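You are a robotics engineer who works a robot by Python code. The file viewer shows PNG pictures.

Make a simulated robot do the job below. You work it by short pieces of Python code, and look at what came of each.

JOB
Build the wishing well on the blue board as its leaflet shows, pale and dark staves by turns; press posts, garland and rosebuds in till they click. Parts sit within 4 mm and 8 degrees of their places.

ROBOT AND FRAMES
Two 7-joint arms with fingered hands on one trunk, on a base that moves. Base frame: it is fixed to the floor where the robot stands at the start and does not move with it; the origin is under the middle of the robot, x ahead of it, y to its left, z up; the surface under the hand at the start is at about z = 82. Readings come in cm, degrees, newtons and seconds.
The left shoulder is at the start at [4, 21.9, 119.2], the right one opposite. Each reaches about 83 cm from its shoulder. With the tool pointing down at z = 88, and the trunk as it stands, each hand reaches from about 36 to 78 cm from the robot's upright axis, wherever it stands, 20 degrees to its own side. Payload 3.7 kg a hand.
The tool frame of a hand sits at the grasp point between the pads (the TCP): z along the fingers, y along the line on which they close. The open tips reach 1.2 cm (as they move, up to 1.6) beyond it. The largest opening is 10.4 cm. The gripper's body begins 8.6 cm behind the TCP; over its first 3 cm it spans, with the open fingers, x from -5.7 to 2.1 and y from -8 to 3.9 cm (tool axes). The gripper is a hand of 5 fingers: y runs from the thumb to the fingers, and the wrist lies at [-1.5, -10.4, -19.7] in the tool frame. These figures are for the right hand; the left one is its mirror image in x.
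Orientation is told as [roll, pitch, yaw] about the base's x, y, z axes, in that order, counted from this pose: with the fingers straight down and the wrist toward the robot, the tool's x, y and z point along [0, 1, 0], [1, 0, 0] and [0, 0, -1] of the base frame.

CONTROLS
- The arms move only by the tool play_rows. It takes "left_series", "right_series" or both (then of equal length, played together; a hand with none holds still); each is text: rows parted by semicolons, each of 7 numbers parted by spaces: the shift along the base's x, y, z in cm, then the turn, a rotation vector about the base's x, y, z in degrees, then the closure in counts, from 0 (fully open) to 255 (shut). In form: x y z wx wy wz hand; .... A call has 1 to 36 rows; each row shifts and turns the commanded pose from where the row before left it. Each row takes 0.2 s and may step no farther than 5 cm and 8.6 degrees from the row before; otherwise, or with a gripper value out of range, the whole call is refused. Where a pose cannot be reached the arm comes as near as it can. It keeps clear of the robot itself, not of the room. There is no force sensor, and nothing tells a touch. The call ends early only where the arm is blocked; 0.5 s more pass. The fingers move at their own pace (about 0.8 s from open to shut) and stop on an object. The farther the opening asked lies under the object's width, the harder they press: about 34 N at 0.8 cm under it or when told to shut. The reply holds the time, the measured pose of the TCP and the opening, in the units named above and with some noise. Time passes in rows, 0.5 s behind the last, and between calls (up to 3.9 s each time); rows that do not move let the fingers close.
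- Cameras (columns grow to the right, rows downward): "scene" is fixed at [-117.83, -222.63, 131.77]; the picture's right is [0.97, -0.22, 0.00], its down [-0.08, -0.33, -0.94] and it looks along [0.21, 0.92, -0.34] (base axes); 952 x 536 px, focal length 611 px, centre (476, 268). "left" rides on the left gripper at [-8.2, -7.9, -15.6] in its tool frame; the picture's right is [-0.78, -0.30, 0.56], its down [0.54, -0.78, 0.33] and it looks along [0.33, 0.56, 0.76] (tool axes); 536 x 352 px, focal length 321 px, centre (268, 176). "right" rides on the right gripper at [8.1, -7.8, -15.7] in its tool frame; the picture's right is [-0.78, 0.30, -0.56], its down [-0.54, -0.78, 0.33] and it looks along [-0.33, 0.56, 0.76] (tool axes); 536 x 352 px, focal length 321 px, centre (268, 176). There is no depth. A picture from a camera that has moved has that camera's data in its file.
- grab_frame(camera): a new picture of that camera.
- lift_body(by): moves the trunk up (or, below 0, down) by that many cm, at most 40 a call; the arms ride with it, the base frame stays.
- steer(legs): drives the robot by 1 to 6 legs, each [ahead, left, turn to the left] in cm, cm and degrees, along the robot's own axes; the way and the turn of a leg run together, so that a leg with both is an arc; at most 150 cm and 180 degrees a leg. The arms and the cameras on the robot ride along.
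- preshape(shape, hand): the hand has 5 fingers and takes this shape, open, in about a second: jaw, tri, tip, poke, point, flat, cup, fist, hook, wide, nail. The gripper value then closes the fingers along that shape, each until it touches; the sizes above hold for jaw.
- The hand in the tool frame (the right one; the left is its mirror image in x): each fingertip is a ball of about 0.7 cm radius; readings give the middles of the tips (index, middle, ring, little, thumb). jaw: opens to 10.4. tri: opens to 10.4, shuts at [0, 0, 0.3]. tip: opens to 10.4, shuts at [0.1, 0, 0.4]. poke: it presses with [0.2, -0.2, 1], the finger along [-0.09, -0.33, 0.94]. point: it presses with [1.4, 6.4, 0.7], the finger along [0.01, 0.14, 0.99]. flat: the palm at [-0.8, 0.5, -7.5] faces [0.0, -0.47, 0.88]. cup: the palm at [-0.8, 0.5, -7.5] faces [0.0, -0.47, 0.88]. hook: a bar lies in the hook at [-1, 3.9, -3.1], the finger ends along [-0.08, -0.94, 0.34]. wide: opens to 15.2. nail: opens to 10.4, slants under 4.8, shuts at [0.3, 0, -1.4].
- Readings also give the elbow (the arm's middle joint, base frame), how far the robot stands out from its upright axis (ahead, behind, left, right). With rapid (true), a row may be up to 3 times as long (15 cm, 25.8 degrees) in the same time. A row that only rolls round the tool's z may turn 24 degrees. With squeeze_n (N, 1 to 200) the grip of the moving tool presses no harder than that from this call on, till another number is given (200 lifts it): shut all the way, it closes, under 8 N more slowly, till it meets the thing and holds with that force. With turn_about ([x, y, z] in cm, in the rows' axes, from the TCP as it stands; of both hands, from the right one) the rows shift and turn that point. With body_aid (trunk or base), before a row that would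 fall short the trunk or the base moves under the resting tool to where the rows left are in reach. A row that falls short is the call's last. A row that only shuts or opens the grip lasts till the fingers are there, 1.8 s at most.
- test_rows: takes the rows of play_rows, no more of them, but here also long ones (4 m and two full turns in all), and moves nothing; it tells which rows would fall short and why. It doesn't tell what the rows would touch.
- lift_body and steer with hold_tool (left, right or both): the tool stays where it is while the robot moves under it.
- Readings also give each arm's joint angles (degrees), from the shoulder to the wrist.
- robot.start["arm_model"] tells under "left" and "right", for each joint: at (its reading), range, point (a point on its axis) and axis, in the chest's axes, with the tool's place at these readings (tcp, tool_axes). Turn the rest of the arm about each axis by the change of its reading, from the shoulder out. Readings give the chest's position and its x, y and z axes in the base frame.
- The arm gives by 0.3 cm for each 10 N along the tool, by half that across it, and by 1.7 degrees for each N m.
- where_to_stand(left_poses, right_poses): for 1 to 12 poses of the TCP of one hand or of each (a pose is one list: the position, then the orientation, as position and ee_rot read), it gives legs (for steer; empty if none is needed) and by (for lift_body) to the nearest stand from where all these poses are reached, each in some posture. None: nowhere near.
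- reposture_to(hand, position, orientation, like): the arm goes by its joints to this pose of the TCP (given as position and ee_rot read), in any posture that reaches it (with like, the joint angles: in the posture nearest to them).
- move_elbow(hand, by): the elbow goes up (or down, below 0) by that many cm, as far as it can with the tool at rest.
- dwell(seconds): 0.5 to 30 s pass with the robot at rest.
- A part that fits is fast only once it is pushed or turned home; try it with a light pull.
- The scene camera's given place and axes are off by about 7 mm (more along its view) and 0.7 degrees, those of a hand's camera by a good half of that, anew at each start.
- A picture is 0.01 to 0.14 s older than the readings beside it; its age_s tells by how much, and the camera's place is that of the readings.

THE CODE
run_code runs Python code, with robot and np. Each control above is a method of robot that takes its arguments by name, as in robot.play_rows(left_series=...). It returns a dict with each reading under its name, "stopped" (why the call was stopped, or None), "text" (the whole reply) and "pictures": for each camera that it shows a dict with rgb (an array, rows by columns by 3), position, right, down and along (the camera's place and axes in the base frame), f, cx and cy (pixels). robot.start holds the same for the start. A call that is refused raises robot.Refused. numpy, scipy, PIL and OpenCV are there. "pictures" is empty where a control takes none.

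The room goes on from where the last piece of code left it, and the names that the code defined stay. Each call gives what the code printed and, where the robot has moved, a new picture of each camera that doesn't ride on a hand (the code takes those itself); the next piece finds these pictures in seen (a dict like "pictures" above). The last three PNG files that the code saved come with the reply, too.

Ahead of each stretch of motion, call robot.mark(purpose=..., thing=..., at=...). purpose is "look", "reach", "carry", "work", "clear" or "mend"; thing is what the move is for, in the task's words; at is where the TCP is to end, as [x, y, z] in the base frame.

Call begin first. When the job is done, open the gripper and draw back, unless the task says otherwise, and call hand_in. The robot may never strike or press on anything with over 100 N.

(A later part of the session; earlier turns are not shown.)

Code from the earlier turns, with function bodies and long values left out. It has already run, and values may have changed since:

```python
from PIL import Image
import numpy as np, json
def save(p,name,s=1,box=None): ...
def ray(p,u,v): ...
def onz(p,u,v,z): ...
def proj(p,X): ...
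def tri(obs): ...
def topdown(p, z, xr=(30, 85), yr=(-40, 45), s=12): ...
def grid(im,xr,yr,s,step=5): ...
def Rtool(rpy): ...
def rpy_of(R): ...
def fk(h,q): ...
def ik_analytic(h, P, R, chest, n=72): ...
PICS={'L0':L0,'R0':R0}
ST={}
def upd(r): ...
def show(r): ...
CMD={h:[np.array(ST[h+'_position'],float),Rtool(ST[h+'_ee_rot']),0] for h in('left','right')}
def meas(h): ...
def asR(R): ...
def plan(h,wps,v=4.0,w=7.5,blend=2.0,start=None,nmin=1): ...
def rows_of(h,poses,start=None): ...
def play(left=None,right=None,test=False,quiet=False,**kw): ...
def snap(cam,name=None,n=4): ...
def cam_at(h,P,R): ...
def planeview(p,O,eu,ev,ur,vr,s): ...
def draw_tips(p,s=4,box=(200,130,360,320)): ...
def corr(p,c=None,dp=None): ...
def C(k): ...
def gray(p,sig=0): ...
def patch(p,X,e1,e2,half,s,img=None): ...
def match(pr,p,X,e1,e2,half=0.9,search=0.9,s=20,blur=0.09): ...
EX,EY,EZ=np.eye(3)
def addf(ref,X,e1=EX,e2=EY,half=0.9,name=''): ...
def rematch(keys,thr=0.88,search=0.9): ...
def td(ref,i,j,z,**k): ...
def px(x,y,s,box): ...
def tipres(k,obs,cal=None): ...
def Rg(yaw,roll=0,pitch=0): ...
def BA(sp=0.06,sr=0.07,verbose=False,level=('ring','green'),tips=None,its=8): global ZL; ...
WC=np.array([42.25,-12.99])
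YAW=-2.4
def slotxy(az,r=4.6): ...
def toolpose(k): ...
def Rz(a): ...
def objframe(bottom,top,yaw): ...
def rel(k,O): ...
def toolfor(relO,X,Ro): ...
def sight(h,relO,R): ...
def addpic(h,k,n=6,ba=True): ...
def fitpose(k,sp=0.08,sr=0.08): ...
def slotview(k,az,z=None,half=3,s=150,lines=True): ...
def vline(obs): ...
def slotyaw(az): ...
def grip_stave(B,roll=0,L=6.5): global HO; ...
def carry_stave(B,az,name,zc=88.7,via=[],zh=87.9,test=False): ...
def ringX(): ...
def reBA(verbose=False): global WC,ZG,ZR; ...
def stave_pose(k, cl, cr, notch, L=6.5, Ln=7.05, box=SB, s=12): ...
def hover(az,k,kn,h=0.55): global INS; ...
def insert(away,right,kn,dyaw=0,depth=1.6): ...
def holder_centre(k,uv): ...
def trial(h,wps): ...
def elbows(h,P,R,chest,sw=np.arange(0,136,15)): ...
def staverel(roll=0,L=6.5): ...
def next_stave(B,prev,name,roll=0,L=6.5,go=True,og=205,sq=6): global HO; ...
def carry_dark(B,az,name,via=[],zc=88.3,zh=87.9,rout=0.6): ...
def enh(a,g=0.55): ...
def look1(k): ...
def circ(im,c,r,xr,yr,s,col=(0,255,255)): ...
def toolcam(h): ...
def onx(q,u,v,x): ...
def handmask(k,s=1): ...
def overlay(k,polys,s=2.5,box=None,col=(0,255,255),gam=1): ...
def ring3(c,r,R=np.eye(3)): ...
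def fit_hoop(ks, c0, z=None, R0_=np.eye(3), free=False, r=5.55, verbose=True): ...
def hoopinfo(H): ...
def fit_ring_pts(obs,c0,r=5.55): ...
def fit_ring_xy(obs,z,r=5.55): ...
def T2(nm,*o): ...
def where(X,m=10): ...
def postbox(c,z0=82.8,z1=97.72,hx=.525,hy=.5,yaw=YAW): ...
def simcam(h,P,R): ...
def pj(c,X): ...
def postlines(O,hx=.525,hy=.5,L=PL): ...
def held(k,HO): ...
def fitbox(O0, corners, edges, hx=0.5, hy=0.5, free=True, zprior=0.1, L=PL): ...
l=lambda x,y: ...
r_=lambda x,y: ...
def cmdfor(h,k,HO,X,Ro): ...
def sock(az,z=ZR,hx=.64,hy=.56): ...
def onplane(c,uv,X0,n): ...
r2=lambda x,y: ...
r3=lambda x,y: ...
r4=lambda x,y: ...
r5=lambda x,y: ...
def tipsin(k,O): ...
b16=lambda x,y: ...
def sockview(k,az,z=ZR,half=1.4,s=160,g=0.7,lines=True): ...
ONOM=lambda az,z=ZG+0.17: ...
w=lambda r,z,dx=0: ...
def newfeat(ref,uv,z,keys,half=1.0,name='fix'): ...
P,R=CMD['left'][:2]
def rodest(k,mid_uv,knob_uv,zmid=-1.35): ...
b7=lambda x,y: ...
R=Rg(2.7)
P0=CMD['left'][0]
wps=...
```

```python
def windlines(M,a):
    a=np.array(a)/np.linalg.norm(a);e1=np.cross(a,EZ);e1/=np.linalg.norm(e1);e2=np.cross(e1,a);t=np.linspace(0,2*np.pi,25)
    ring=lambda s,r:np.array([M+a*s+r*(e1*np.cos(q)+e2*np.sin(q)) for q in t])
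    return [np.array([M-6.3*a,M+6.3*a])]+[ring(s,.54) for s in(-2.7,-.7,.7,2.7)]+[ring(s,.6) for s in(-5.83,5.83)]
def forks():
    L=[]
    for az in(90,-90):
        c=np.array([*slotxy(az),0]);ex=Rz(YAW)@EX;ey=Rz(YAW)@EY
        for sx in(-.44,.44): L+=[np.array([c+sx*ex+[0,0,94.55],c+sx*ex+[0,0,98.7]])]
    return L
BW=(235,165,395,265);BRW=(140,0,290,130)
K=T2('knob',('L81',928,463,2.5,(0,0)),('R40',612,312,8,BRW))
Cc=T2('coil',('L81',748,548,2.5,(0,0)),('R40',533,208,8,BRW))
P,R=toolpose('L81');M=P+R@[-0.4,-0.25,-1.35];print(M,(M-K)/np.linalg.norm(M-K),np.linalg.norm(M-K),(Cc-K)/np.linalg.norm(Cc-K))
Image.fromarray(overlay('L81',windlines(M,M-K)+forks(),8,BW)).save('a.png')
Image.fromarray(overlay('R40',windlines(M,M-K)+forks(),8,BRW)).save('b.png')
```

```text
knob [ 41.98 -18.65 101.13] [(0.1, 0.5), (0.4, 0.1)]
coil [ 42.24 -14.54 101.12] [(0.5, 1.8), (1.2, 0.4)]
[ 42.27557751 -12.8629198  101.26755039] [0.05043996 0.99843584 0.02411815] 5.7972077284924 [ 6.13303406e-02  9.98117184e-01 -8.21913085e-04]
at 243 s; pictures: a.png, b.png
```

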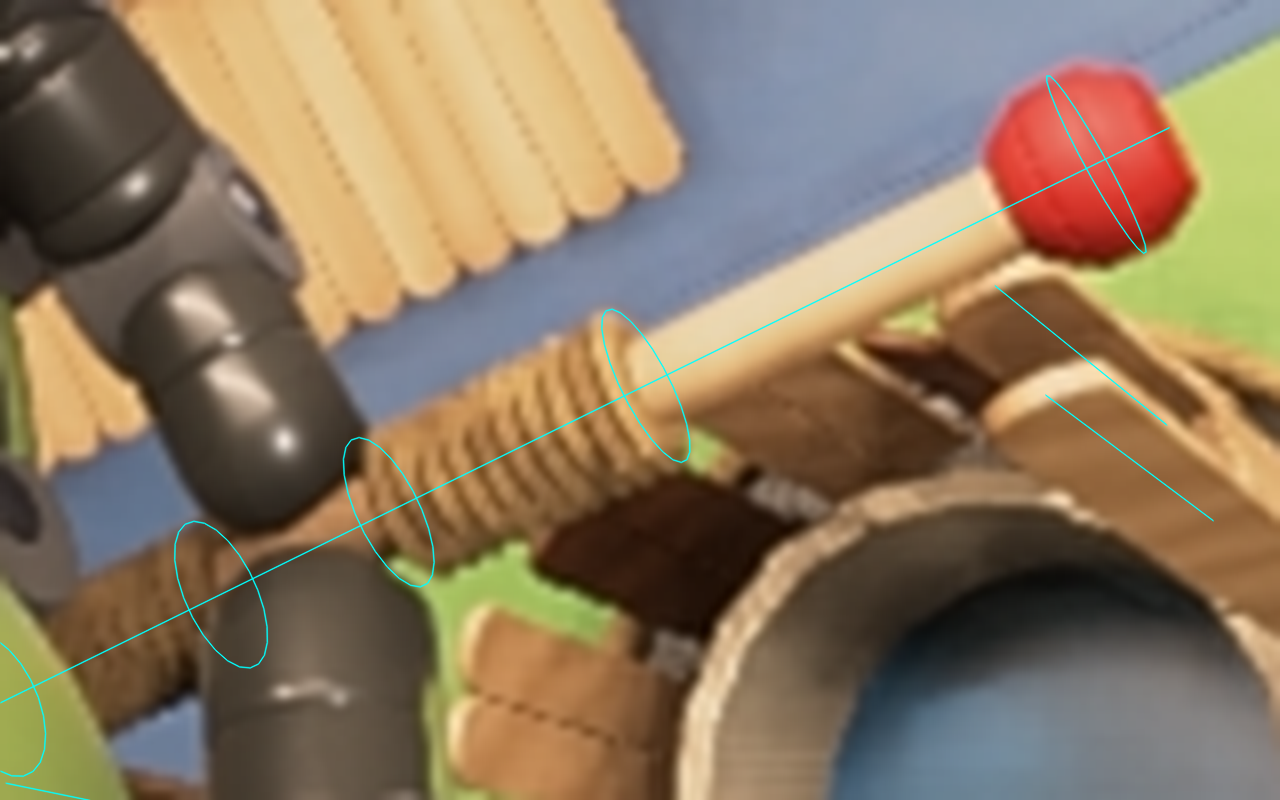

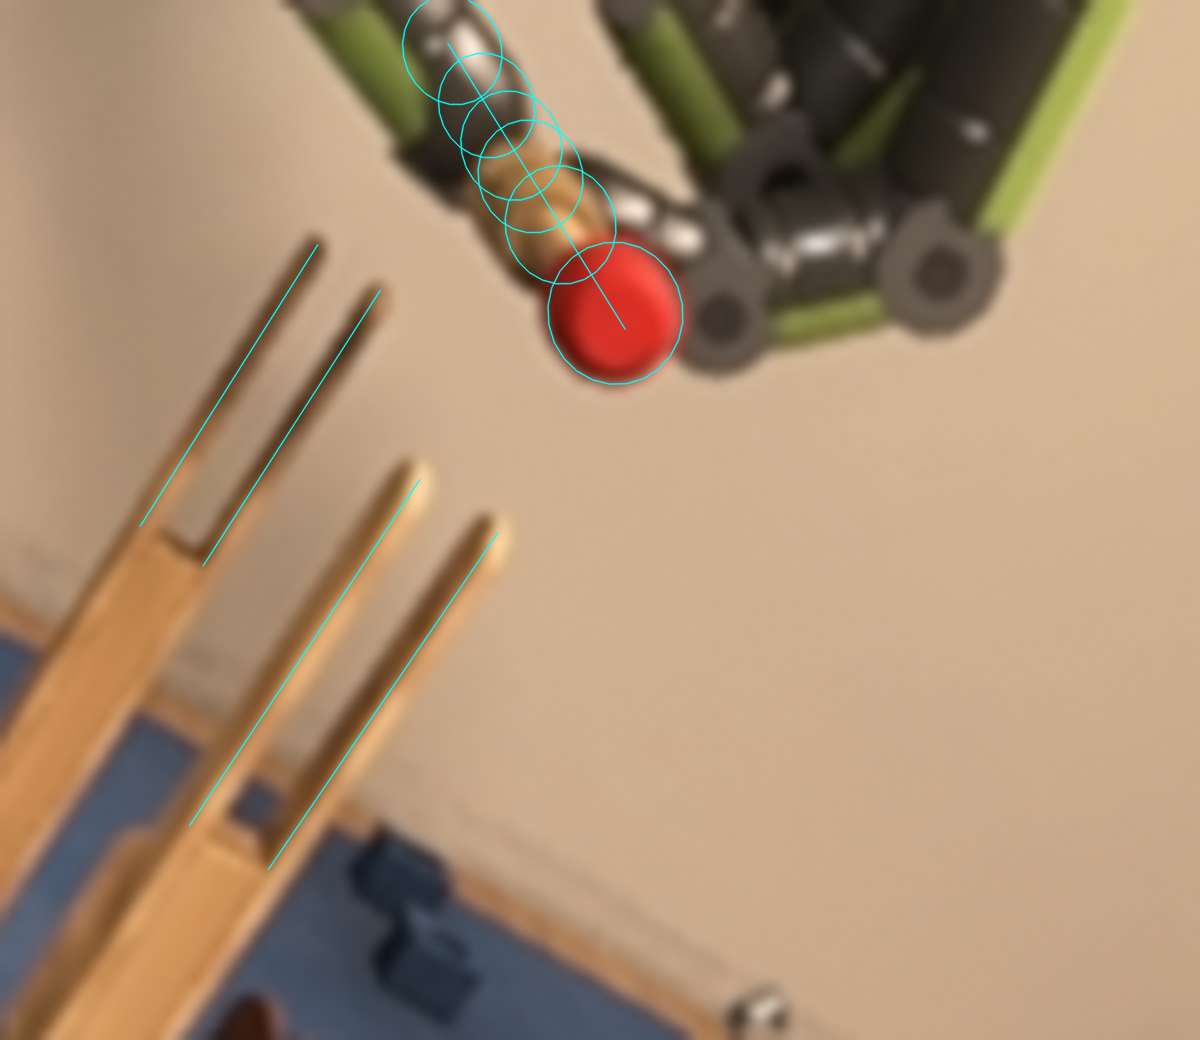

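```python
K=T2('knob',('L81',1092,163,8,BW),('R40',613,312,8,BRW))
Cc=T2('coil',('L81',512,440,8,BW),('R40',536,212,8,BRW))
a=(Cc-K)/np.linalg.norm(Cc-K);M=K+5.83*a;print(a,M)
e1=np.cross(a,EZ);e1/=np.linalg.norm(e1);OW=(M,np.array([e1,a,np.cross(e1,a)]).T)
HO=rel('L81',OW);print(HO[0])
w=lambda z,dx=0,dy=0:(*cmdfor('left','L81',HO,[WC[0]+dx,WC[1]+dy,z],Rz(YAW)),255)
print(rpy_of(w(99)[1]))
play(left=plan('left',[w(99.3,-0.03)+(0.7,)],blend=1))
upd(robot.dwell(seconds=0.5))
addpic('left','L82');addpic('right','R41');print(ST['left_fingertips'])
O=held('L82',HO);print(O[0])
Image.fromarray(overlay('L82',windlines(O[0],O[1][:,1])+forks(),8,BW)).save('a.png')
Image.fromarray(overlay('R41',windlines(O[0],O[1][:,1])+forks(),12,(150,10,250,100))).save('b.png');save(PICS['R41'],'c.png',12,(150,10,250,100))
```

```text
knob [ 41.98 -18.66 101.13] [(0.1, 0.3), (0.2, 0.1)]
coil [ 42.25 -14.51 101.1 ] [(0.3, 1.1), (0.7, 0.3)]
[ 0.06675604  0.99773608 -0.00814564] [ 42.36612068 -12.84507071 101.08290514]
[-0.3843571  -0.1590593  -1.16535003]
[ 0.46538032 -0.05193683  4.12709354]
t 244.0 rows 4
left [ 42.34 -12.4   98.07] [0.2, -0.1, 3.6] err [ 0.08 -0.28 -0.05] [-0.3 -0.1 -0.5] open 0.19 q [105.4, 48.7, -110.5, 123.7, 55.4, -71.9, 87.1] elb [21.43, 15.32, 124.34]
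L82 55 feat, med px 0.04 dp [ 0.02 -0.02 -0.02 -0.05  0.   -0.03] tool [ 42.38 -12.37  98.21] [ 0.2 -0.1  3.5] -cmd [ 0.12 -0.25  0.09]
R41 11 feat, med px 0.24 dp [-0.07 -0.1  -0.02 -0.04 -0.   -0.03] tool [ 47.04 -30.42  94.92] [ -0.2 -35.2  69.8] -cmd [ 0.11 -0.1   0.31]
[[-0.48, 0.59, -1.37], [0.86, -0.28, -5.67], [2.56, -0.47, -6.39], [3.68, -0.58, -6.95], [-0.29, -1.14, -1.49]]
[ 42.24394251 -12.76769508  99.37451904]
at 245 s; pictures: scene, a.png, b.png, c.png
```

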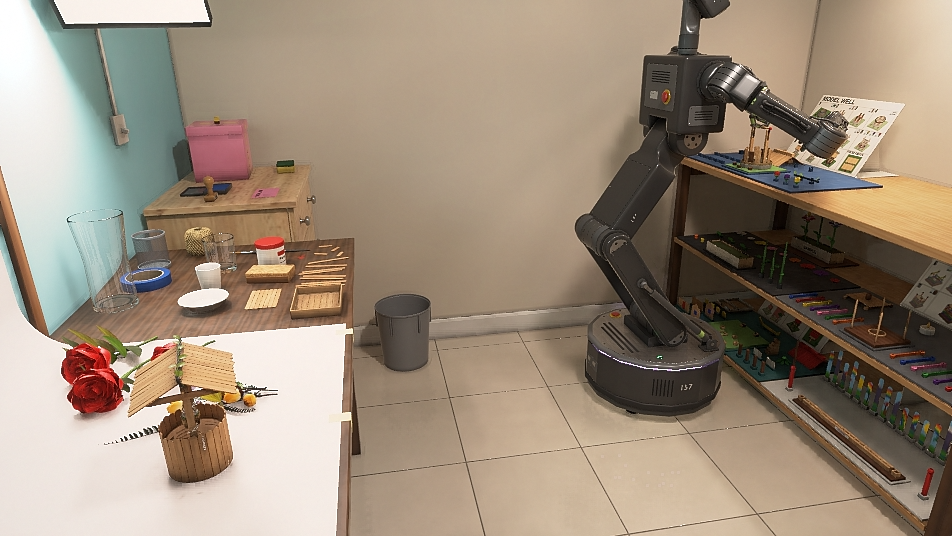

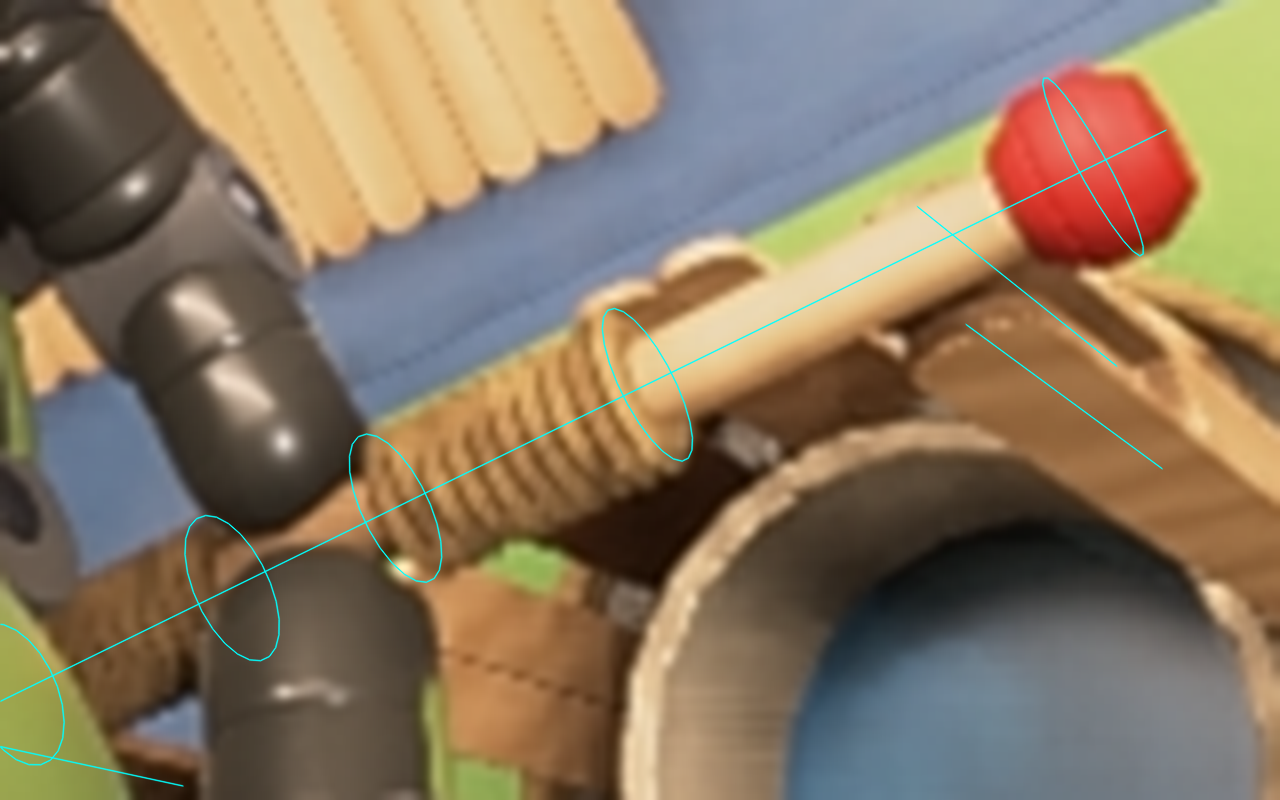

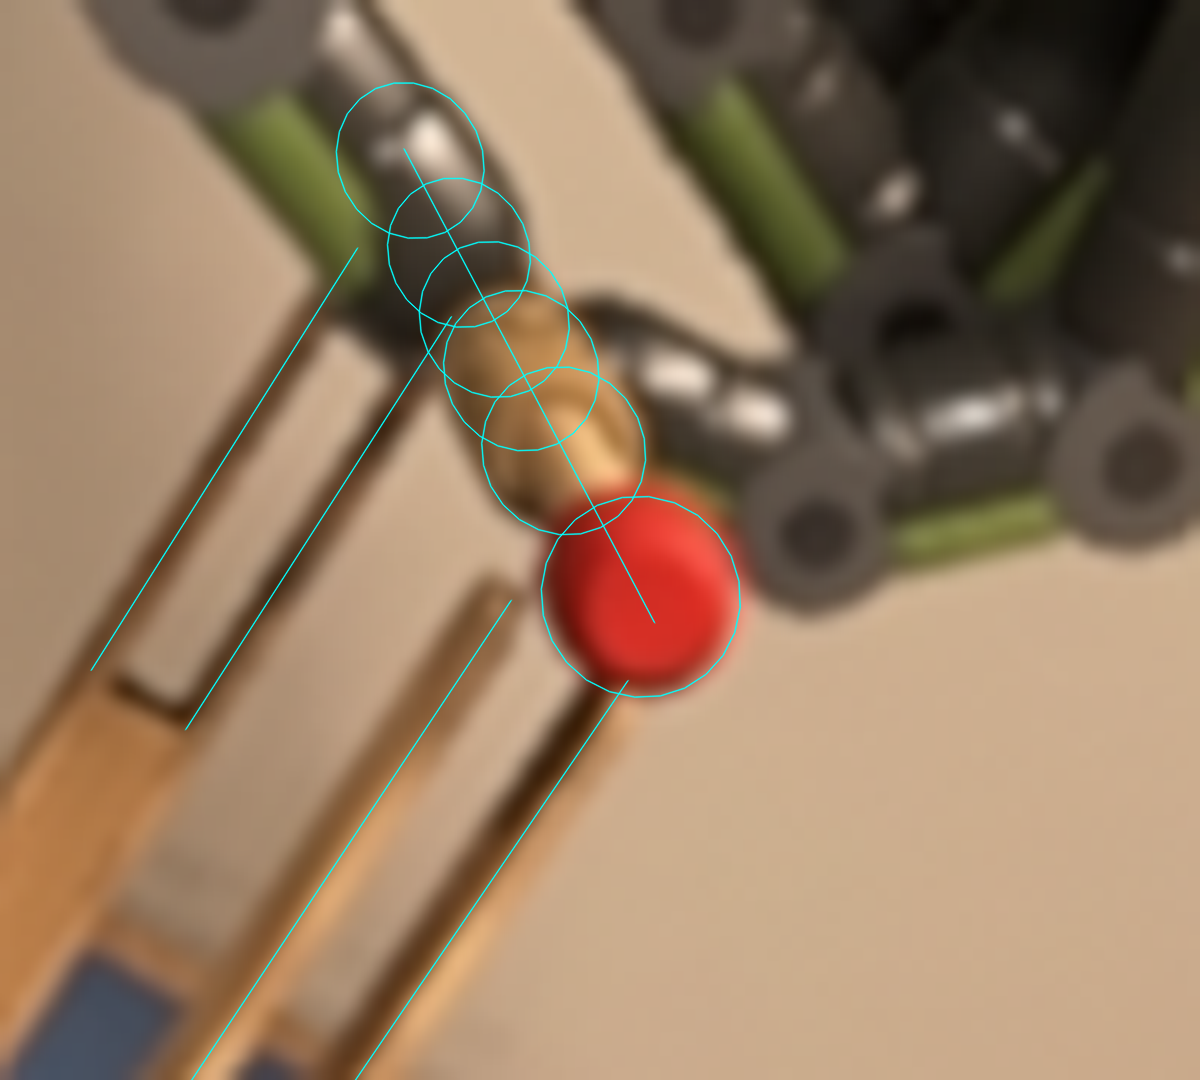

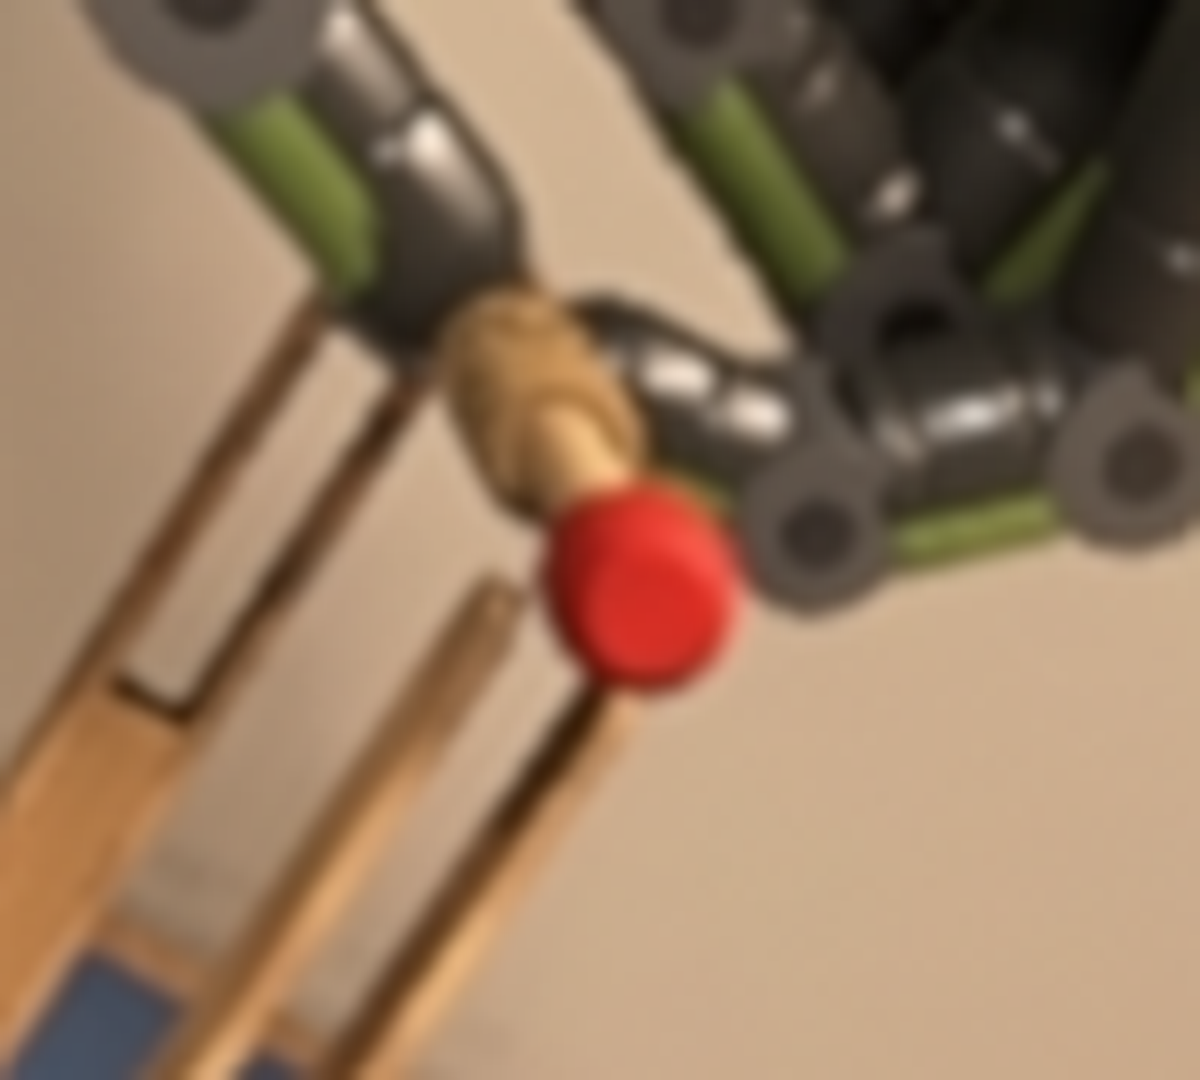

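```python
P0,R0=CMD['left'][:2]
play(left=plan('left',[(P0+[0.15,0,-0.15],R0,255,0.15),(P0+[0.15,0,-1.05],R0,255,0.25)],blend=0.4))
upd(robot.dwell(seconds=0.5))
addpic('left','L83');addpic('right','R42');print(ST['left_fingertips'])
O=held('L83',HO);print(O[0])
Image.fromarray(overlay('L83',windlines(O[0],O[1][:,1])+forks(),8,BW)).save('a.png')
Image.fromarray(overlay('R42',windlines(O[0],O[1][:,1])+forks(),12,(150,10,250,100))).save('b.png');save(PICS['R42'],'c.png',12,(150,10,250,100))
```

```text
t 246.6 rows 6
left [ 42.61 -12.42  97.05] [0.2, -0.2, 3.6] err [ 0.2  -0.3  -0.02] [-0.3 -0.2 -0.5] open 0.19 q [103.8, 48.6, -111.0, 123.2, 53.5, -71.1, 87.6] elb [21.58, 14.72, 123.77]
L83 53 feat, med px 0.04 dp [-0.02 -0.02 -0.01 -0.05 -0.01  0.01] tool [ 42.56 -12.26  97.1 ] [ 0.2 -0.1  3.5] -cmd [ 0.15 -0.14  0.03]
R42 11 feat, med px 0.22 dp [-0.07 -0.1  -0.03 -0.04  0.   -0.03] tool [ 47.04 -30.42  94.92] [ -0.2 -35.2  69.8] -cmd [ 0.12 -0.1   0.31]
[[-0.48, 0.59, -1.37], [0.86, -0.28, -5.67], [2.56, -0.47, -6.39], [3.68, -0.58, -6.95], [-0.29, -1.14, -1.49]]
[ 42.42833939 -12.66106139  98.26308232]
at 247 s; pictures: scene, a.png, b.png, c.png
```

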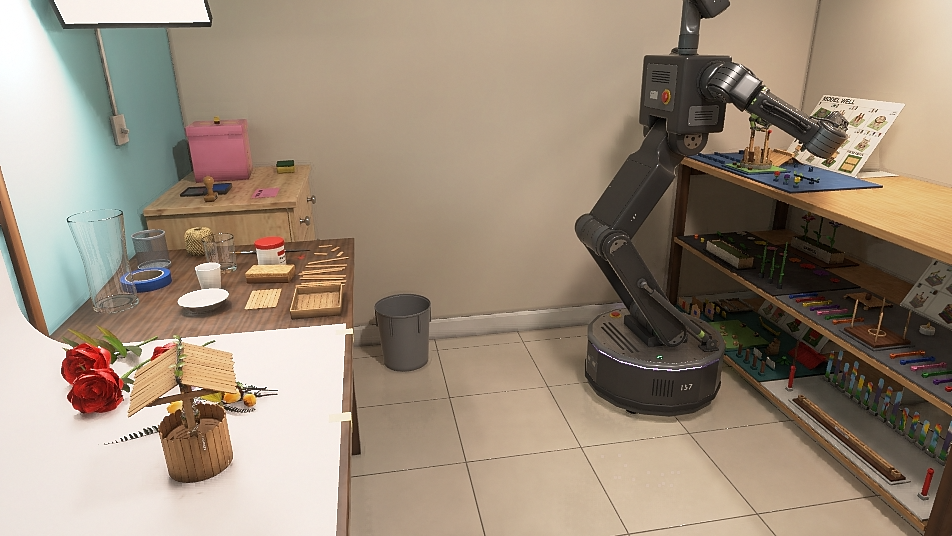

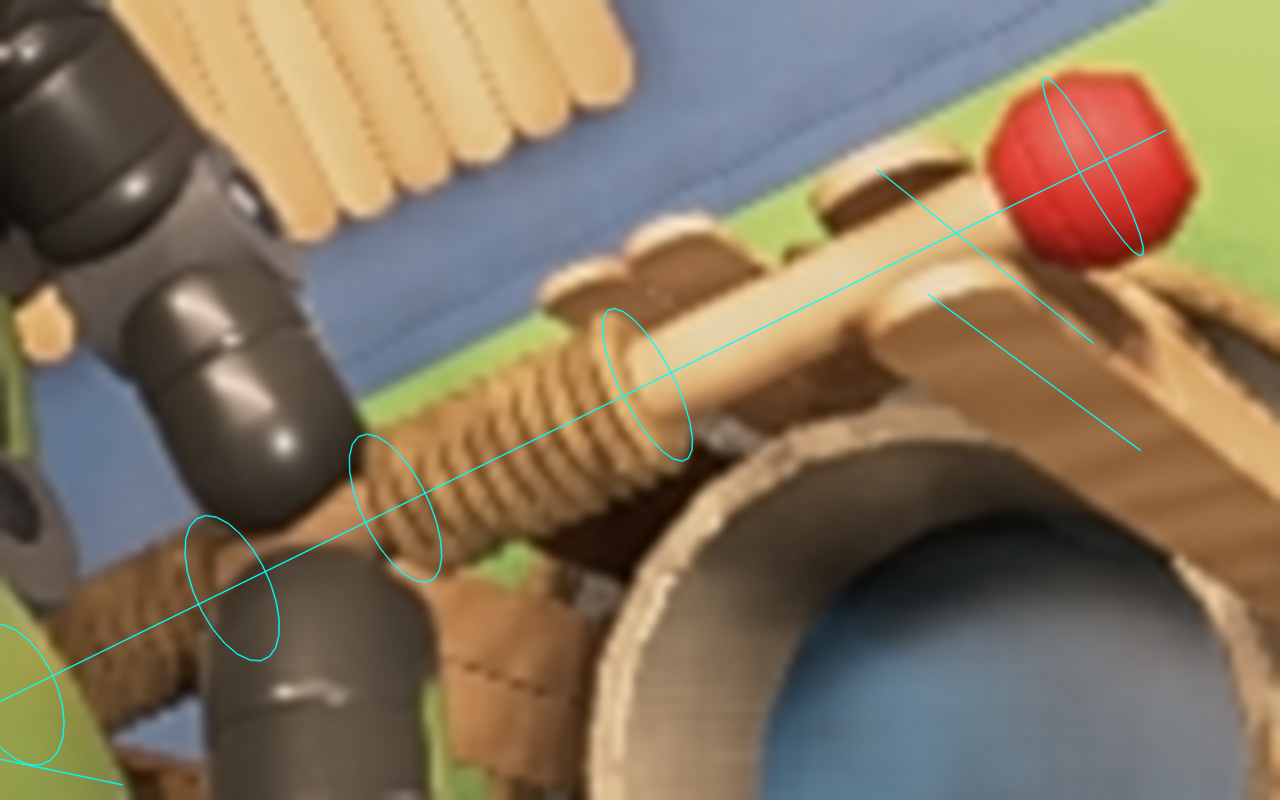

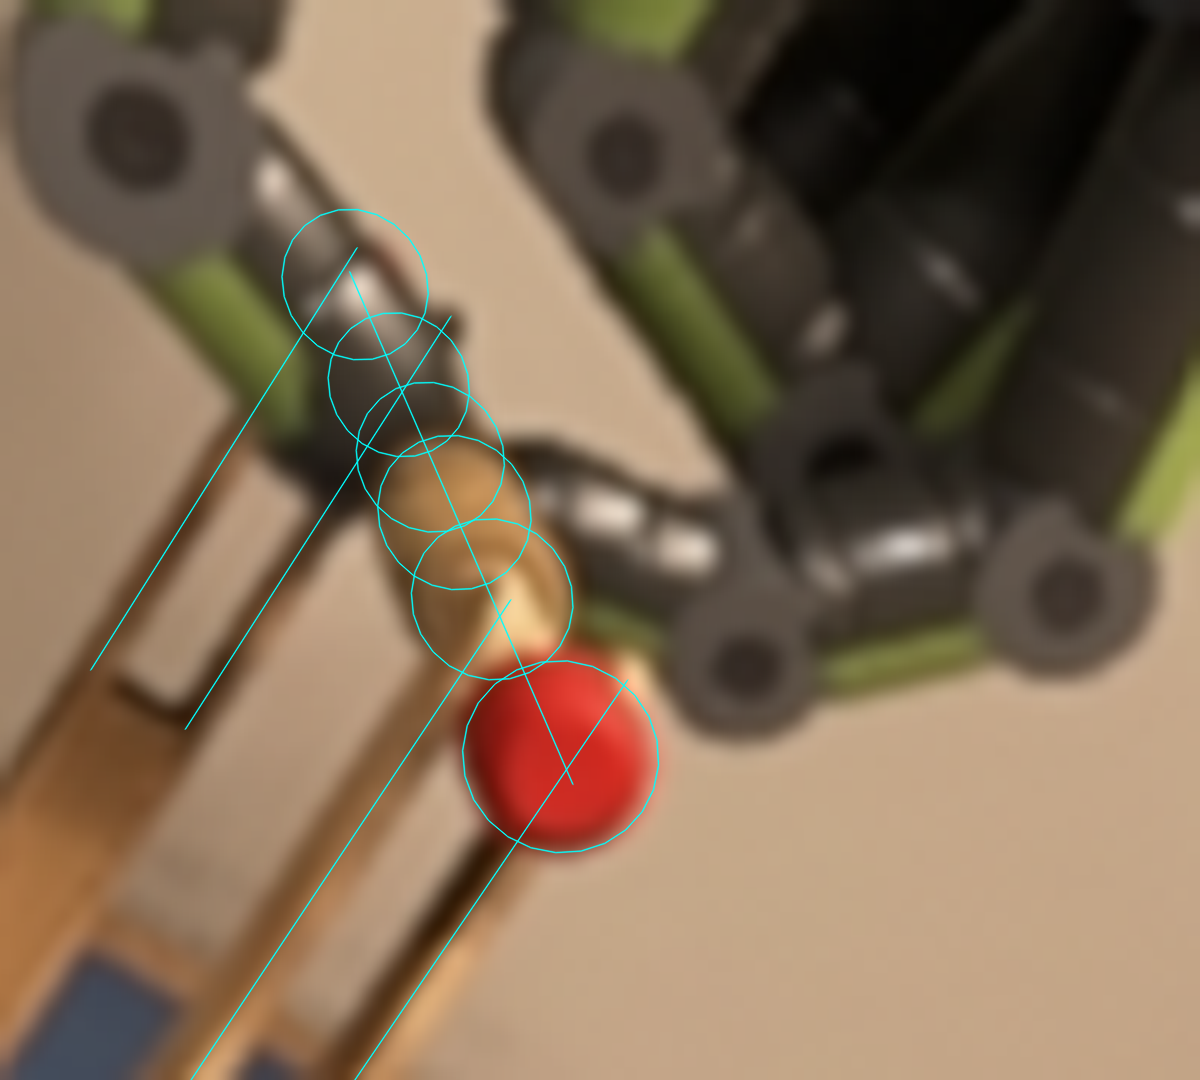

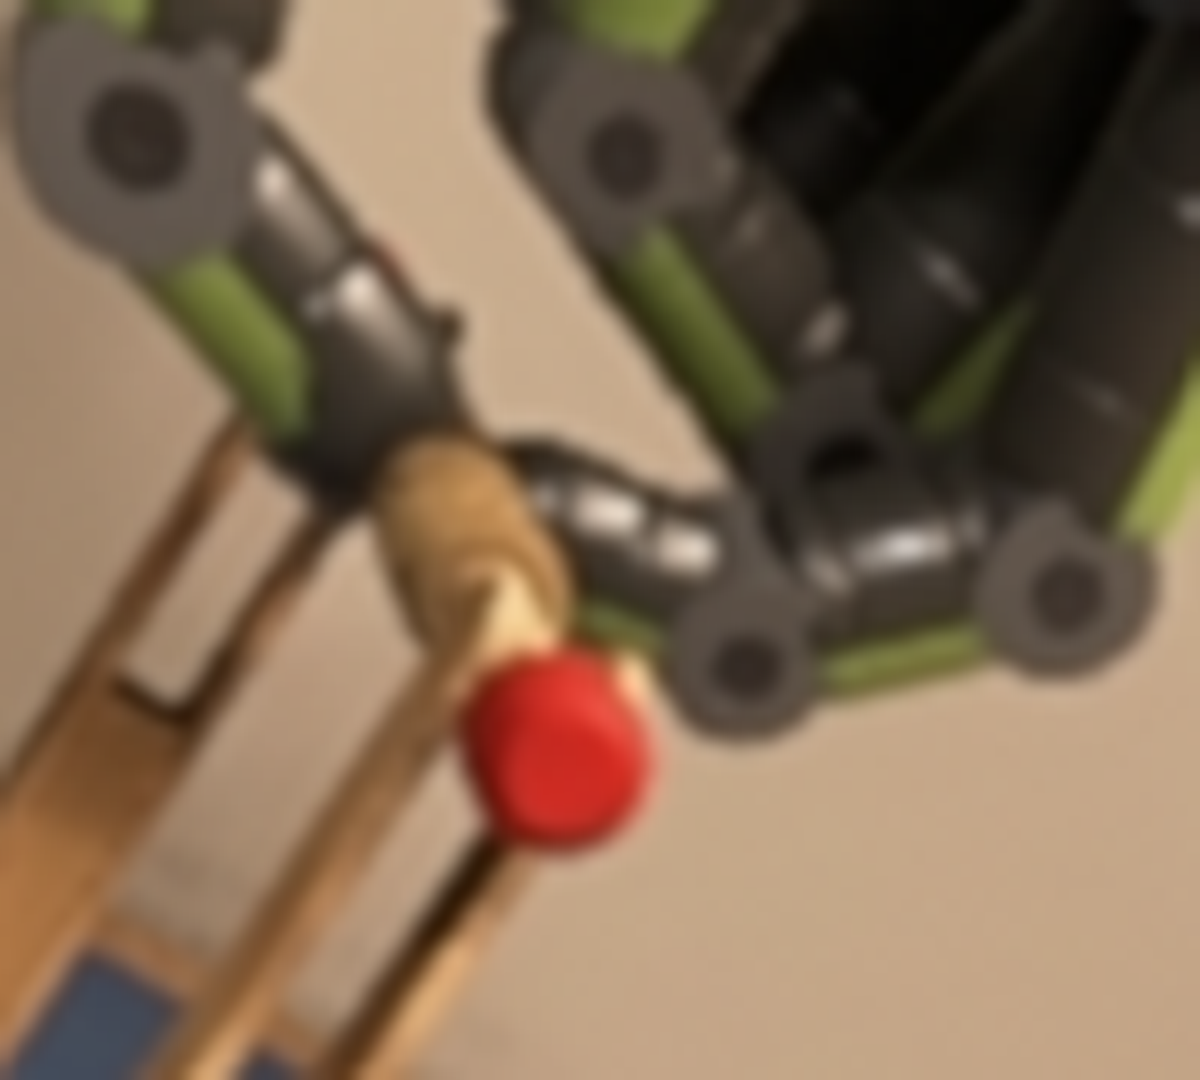

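```python
P0,R0=CMD['left'][:2]
play(left=plan('left',[(P0+[0,-0.1,-0.4],R0,255,0.4),(P0+[0,-0.1,-3.15],R0,255,0.7)],blend=1))
upd(robot.dwell(seconds=0.5))
addpic('left','L84');addpic('right','R43');print(ST['left_fingertips'])
O=held('L84',HO);print(O[0])
Image.fromarray(overlay('L84',windlines(O[0],O[1][:,1])+forks(),8,BW)).save('a.png')
Image.fromarray(overlay('R43',windlines(O[0],O[1][:,1])+forks(),10,(130,15,250,125))).save('b.png')
```

```text
t 248.7 rows 6
left [ 42.86 -12.58  94.76] [0.9, -0.7, 3.3] err [ 0.45 -0.36  0.84] [ 0.5 -0.6 -0.8] open 0.05 q [101.1, 47.0, -113.1, 122.1, 48.8, -69.9, 90.0] elb [22.43, 14.54, 122.88]
L84 44 feat, med px 0.04 dp [-0.02 -0.07 -0.   -0.08 -0.01  0.  ] tool [ 42.77 -12.51  94.78] [ 1.1 -0.8  3.3] -cmd [ 0.35 -0.29  0.86]
R43 10 feat, med px 0.30 dp [-0.03  0.02 -0.03 -0.04  0.   -0.02] tool [ 46.95 -30.46  94.95] [ -0.2 -35.2  69.8] -cmd [ 0.03 -0.14  0.33]
[[-0.43, 0.54, -1.37], [0.86, -0.28, -5.67], [2.56, -0.47, -6.39], [3.7, -0.61, -7.05], [-0.27, -1.09, -1.39]]
[ 42.61332185 -12.92809205  95.93815054]
at 249 s; pictures: scene, a.png, b.png
```

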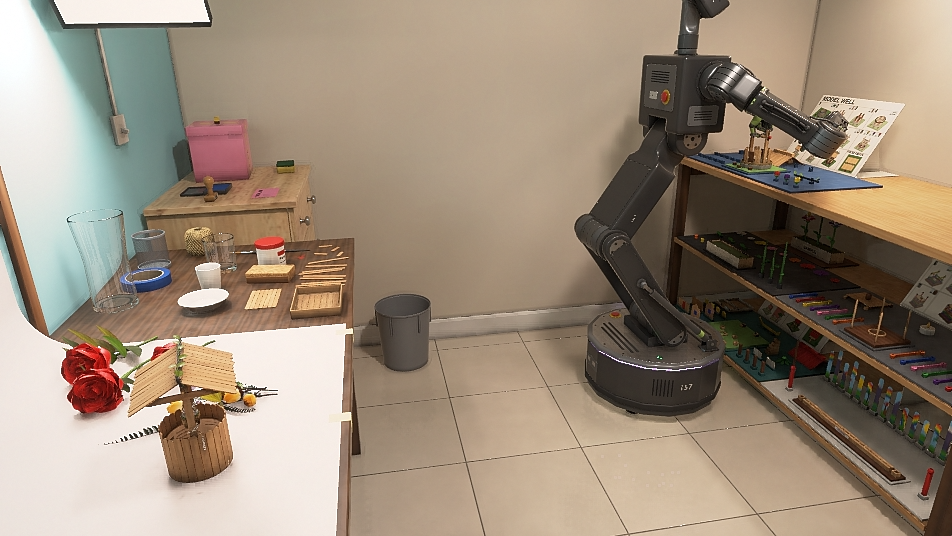

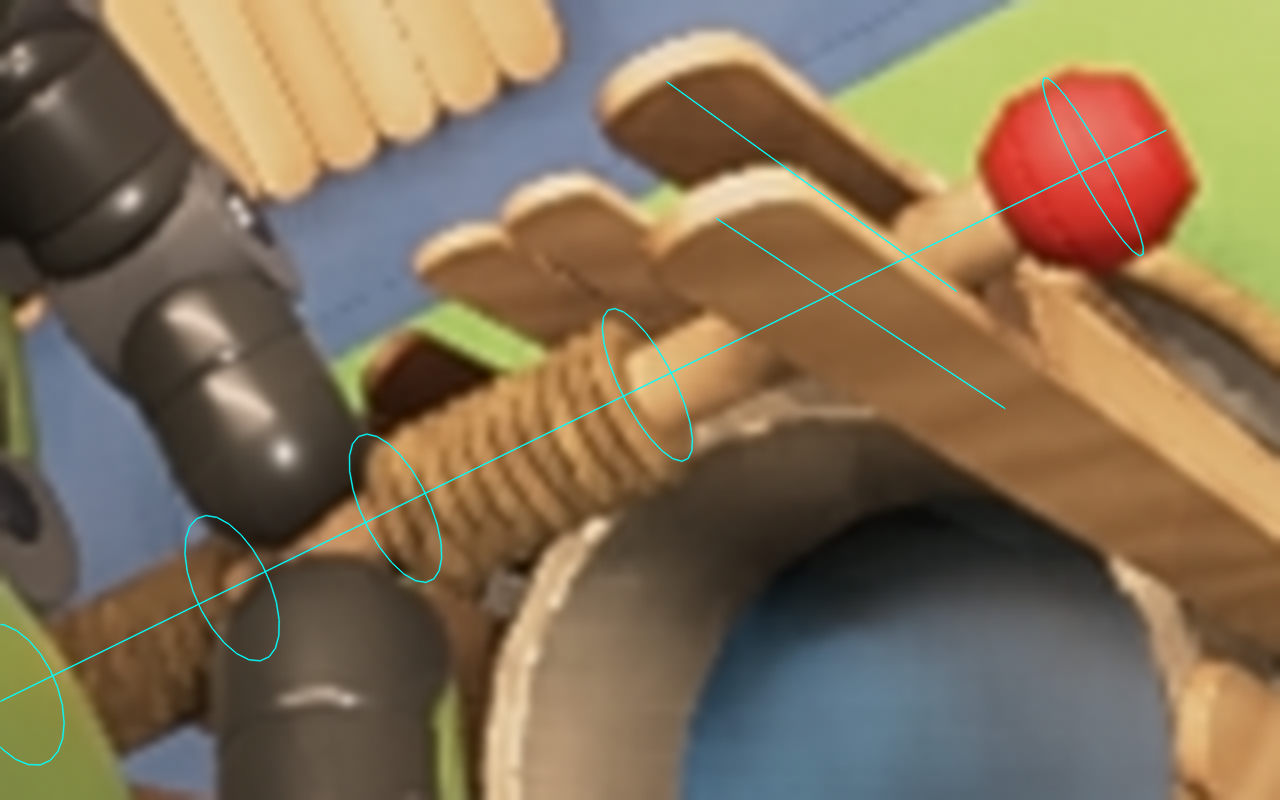

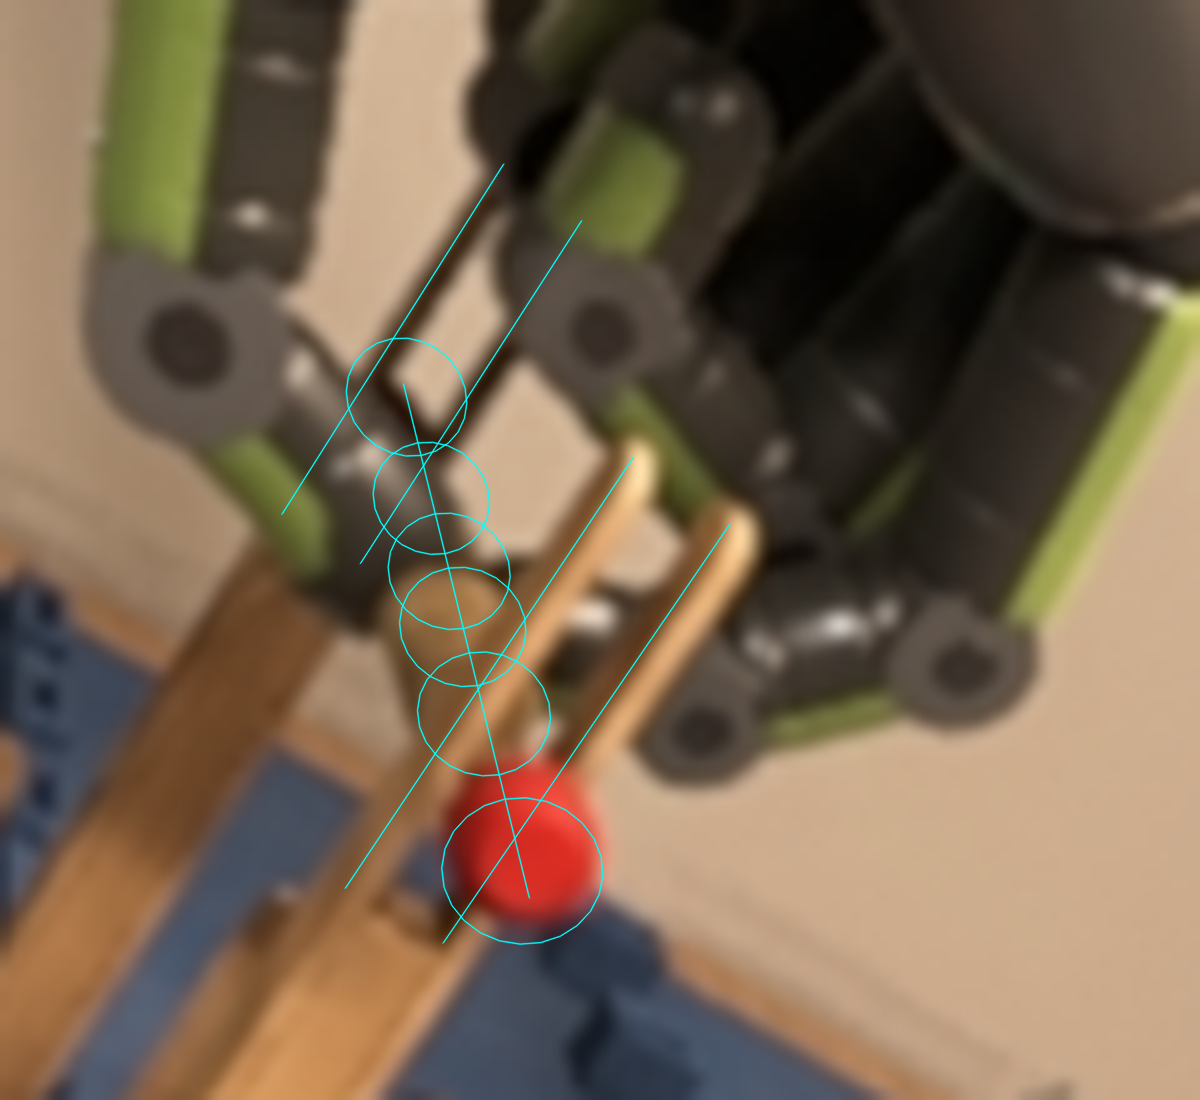

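```python
robot.mark(purpose='clear',thing='windlass',at=[42.6,-12.3,96.5])
P0,R0=CMD['left'][:2]
play(left=[[P0+[0,0,0.5],R0,255],[P0+[0,0,0.95],R0,255],[P0+[0,0,1.25],R0,205],[P0+[0,0,1.8],R0,195],[P0+[0,0,2.4],R0,195]])
upd(robot.dwell(seconds=0.5))
addpic('left','L85');addpic('right','R44');print(ST['left_fingertips'])
WN=windlines(np.array([*WC,94.87]),Rz(YAW)@EY)
Image.fromarray(overlay('L85',WN+forks(),7,(235,165,415,285))).save('a.png')
Image.fromarray(overlay('R44',WN+forks(),10,(130,15,250,125))).save('b.png');save(PICS['R44'],'c.png',6,(60,10,260,190))
```

```text
t 250.6 rows 5
left [ 42.7  -12.4   96.44] [0.2, -0.1, 3.6] err [ 0.29 -0.18  0.12] [-0.3 -0.1 -0.5] open 2.44 q [103.0, 48.0, -111.5, 122.9, 52.3, -70.8, 88.4] elb [21.85, 14.83, 123.29]
L85 52 feat, med px 0.03 dp [ 0.03 -0.03 -0.02 -0.02 -0.01 -0.01] tool [ 42.64 -12.48  96.41] [ 0.2 -0.   3.6] -cmd [ 0.22 -0.26  0.09]
R44 11 feat, med px 0.24 dp [ 0.03  0.1  -0.02 -0.01 -0.01 -0.06] tool [ 47.   -30.51  94.94] [ -0.2 -35.2  69.9] -cmd [ 0.08 -0.18  0.33]
[[-0.2, 1.94, -1.42], [0.84, -0.4, -4.69], [2.46, -0.79, -5.59], [3.6, -0.81, -6.27], [-0.17, -1.99, -1.5]]
at 251 s; pictures: scene, a.png, b.png, c.png
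```

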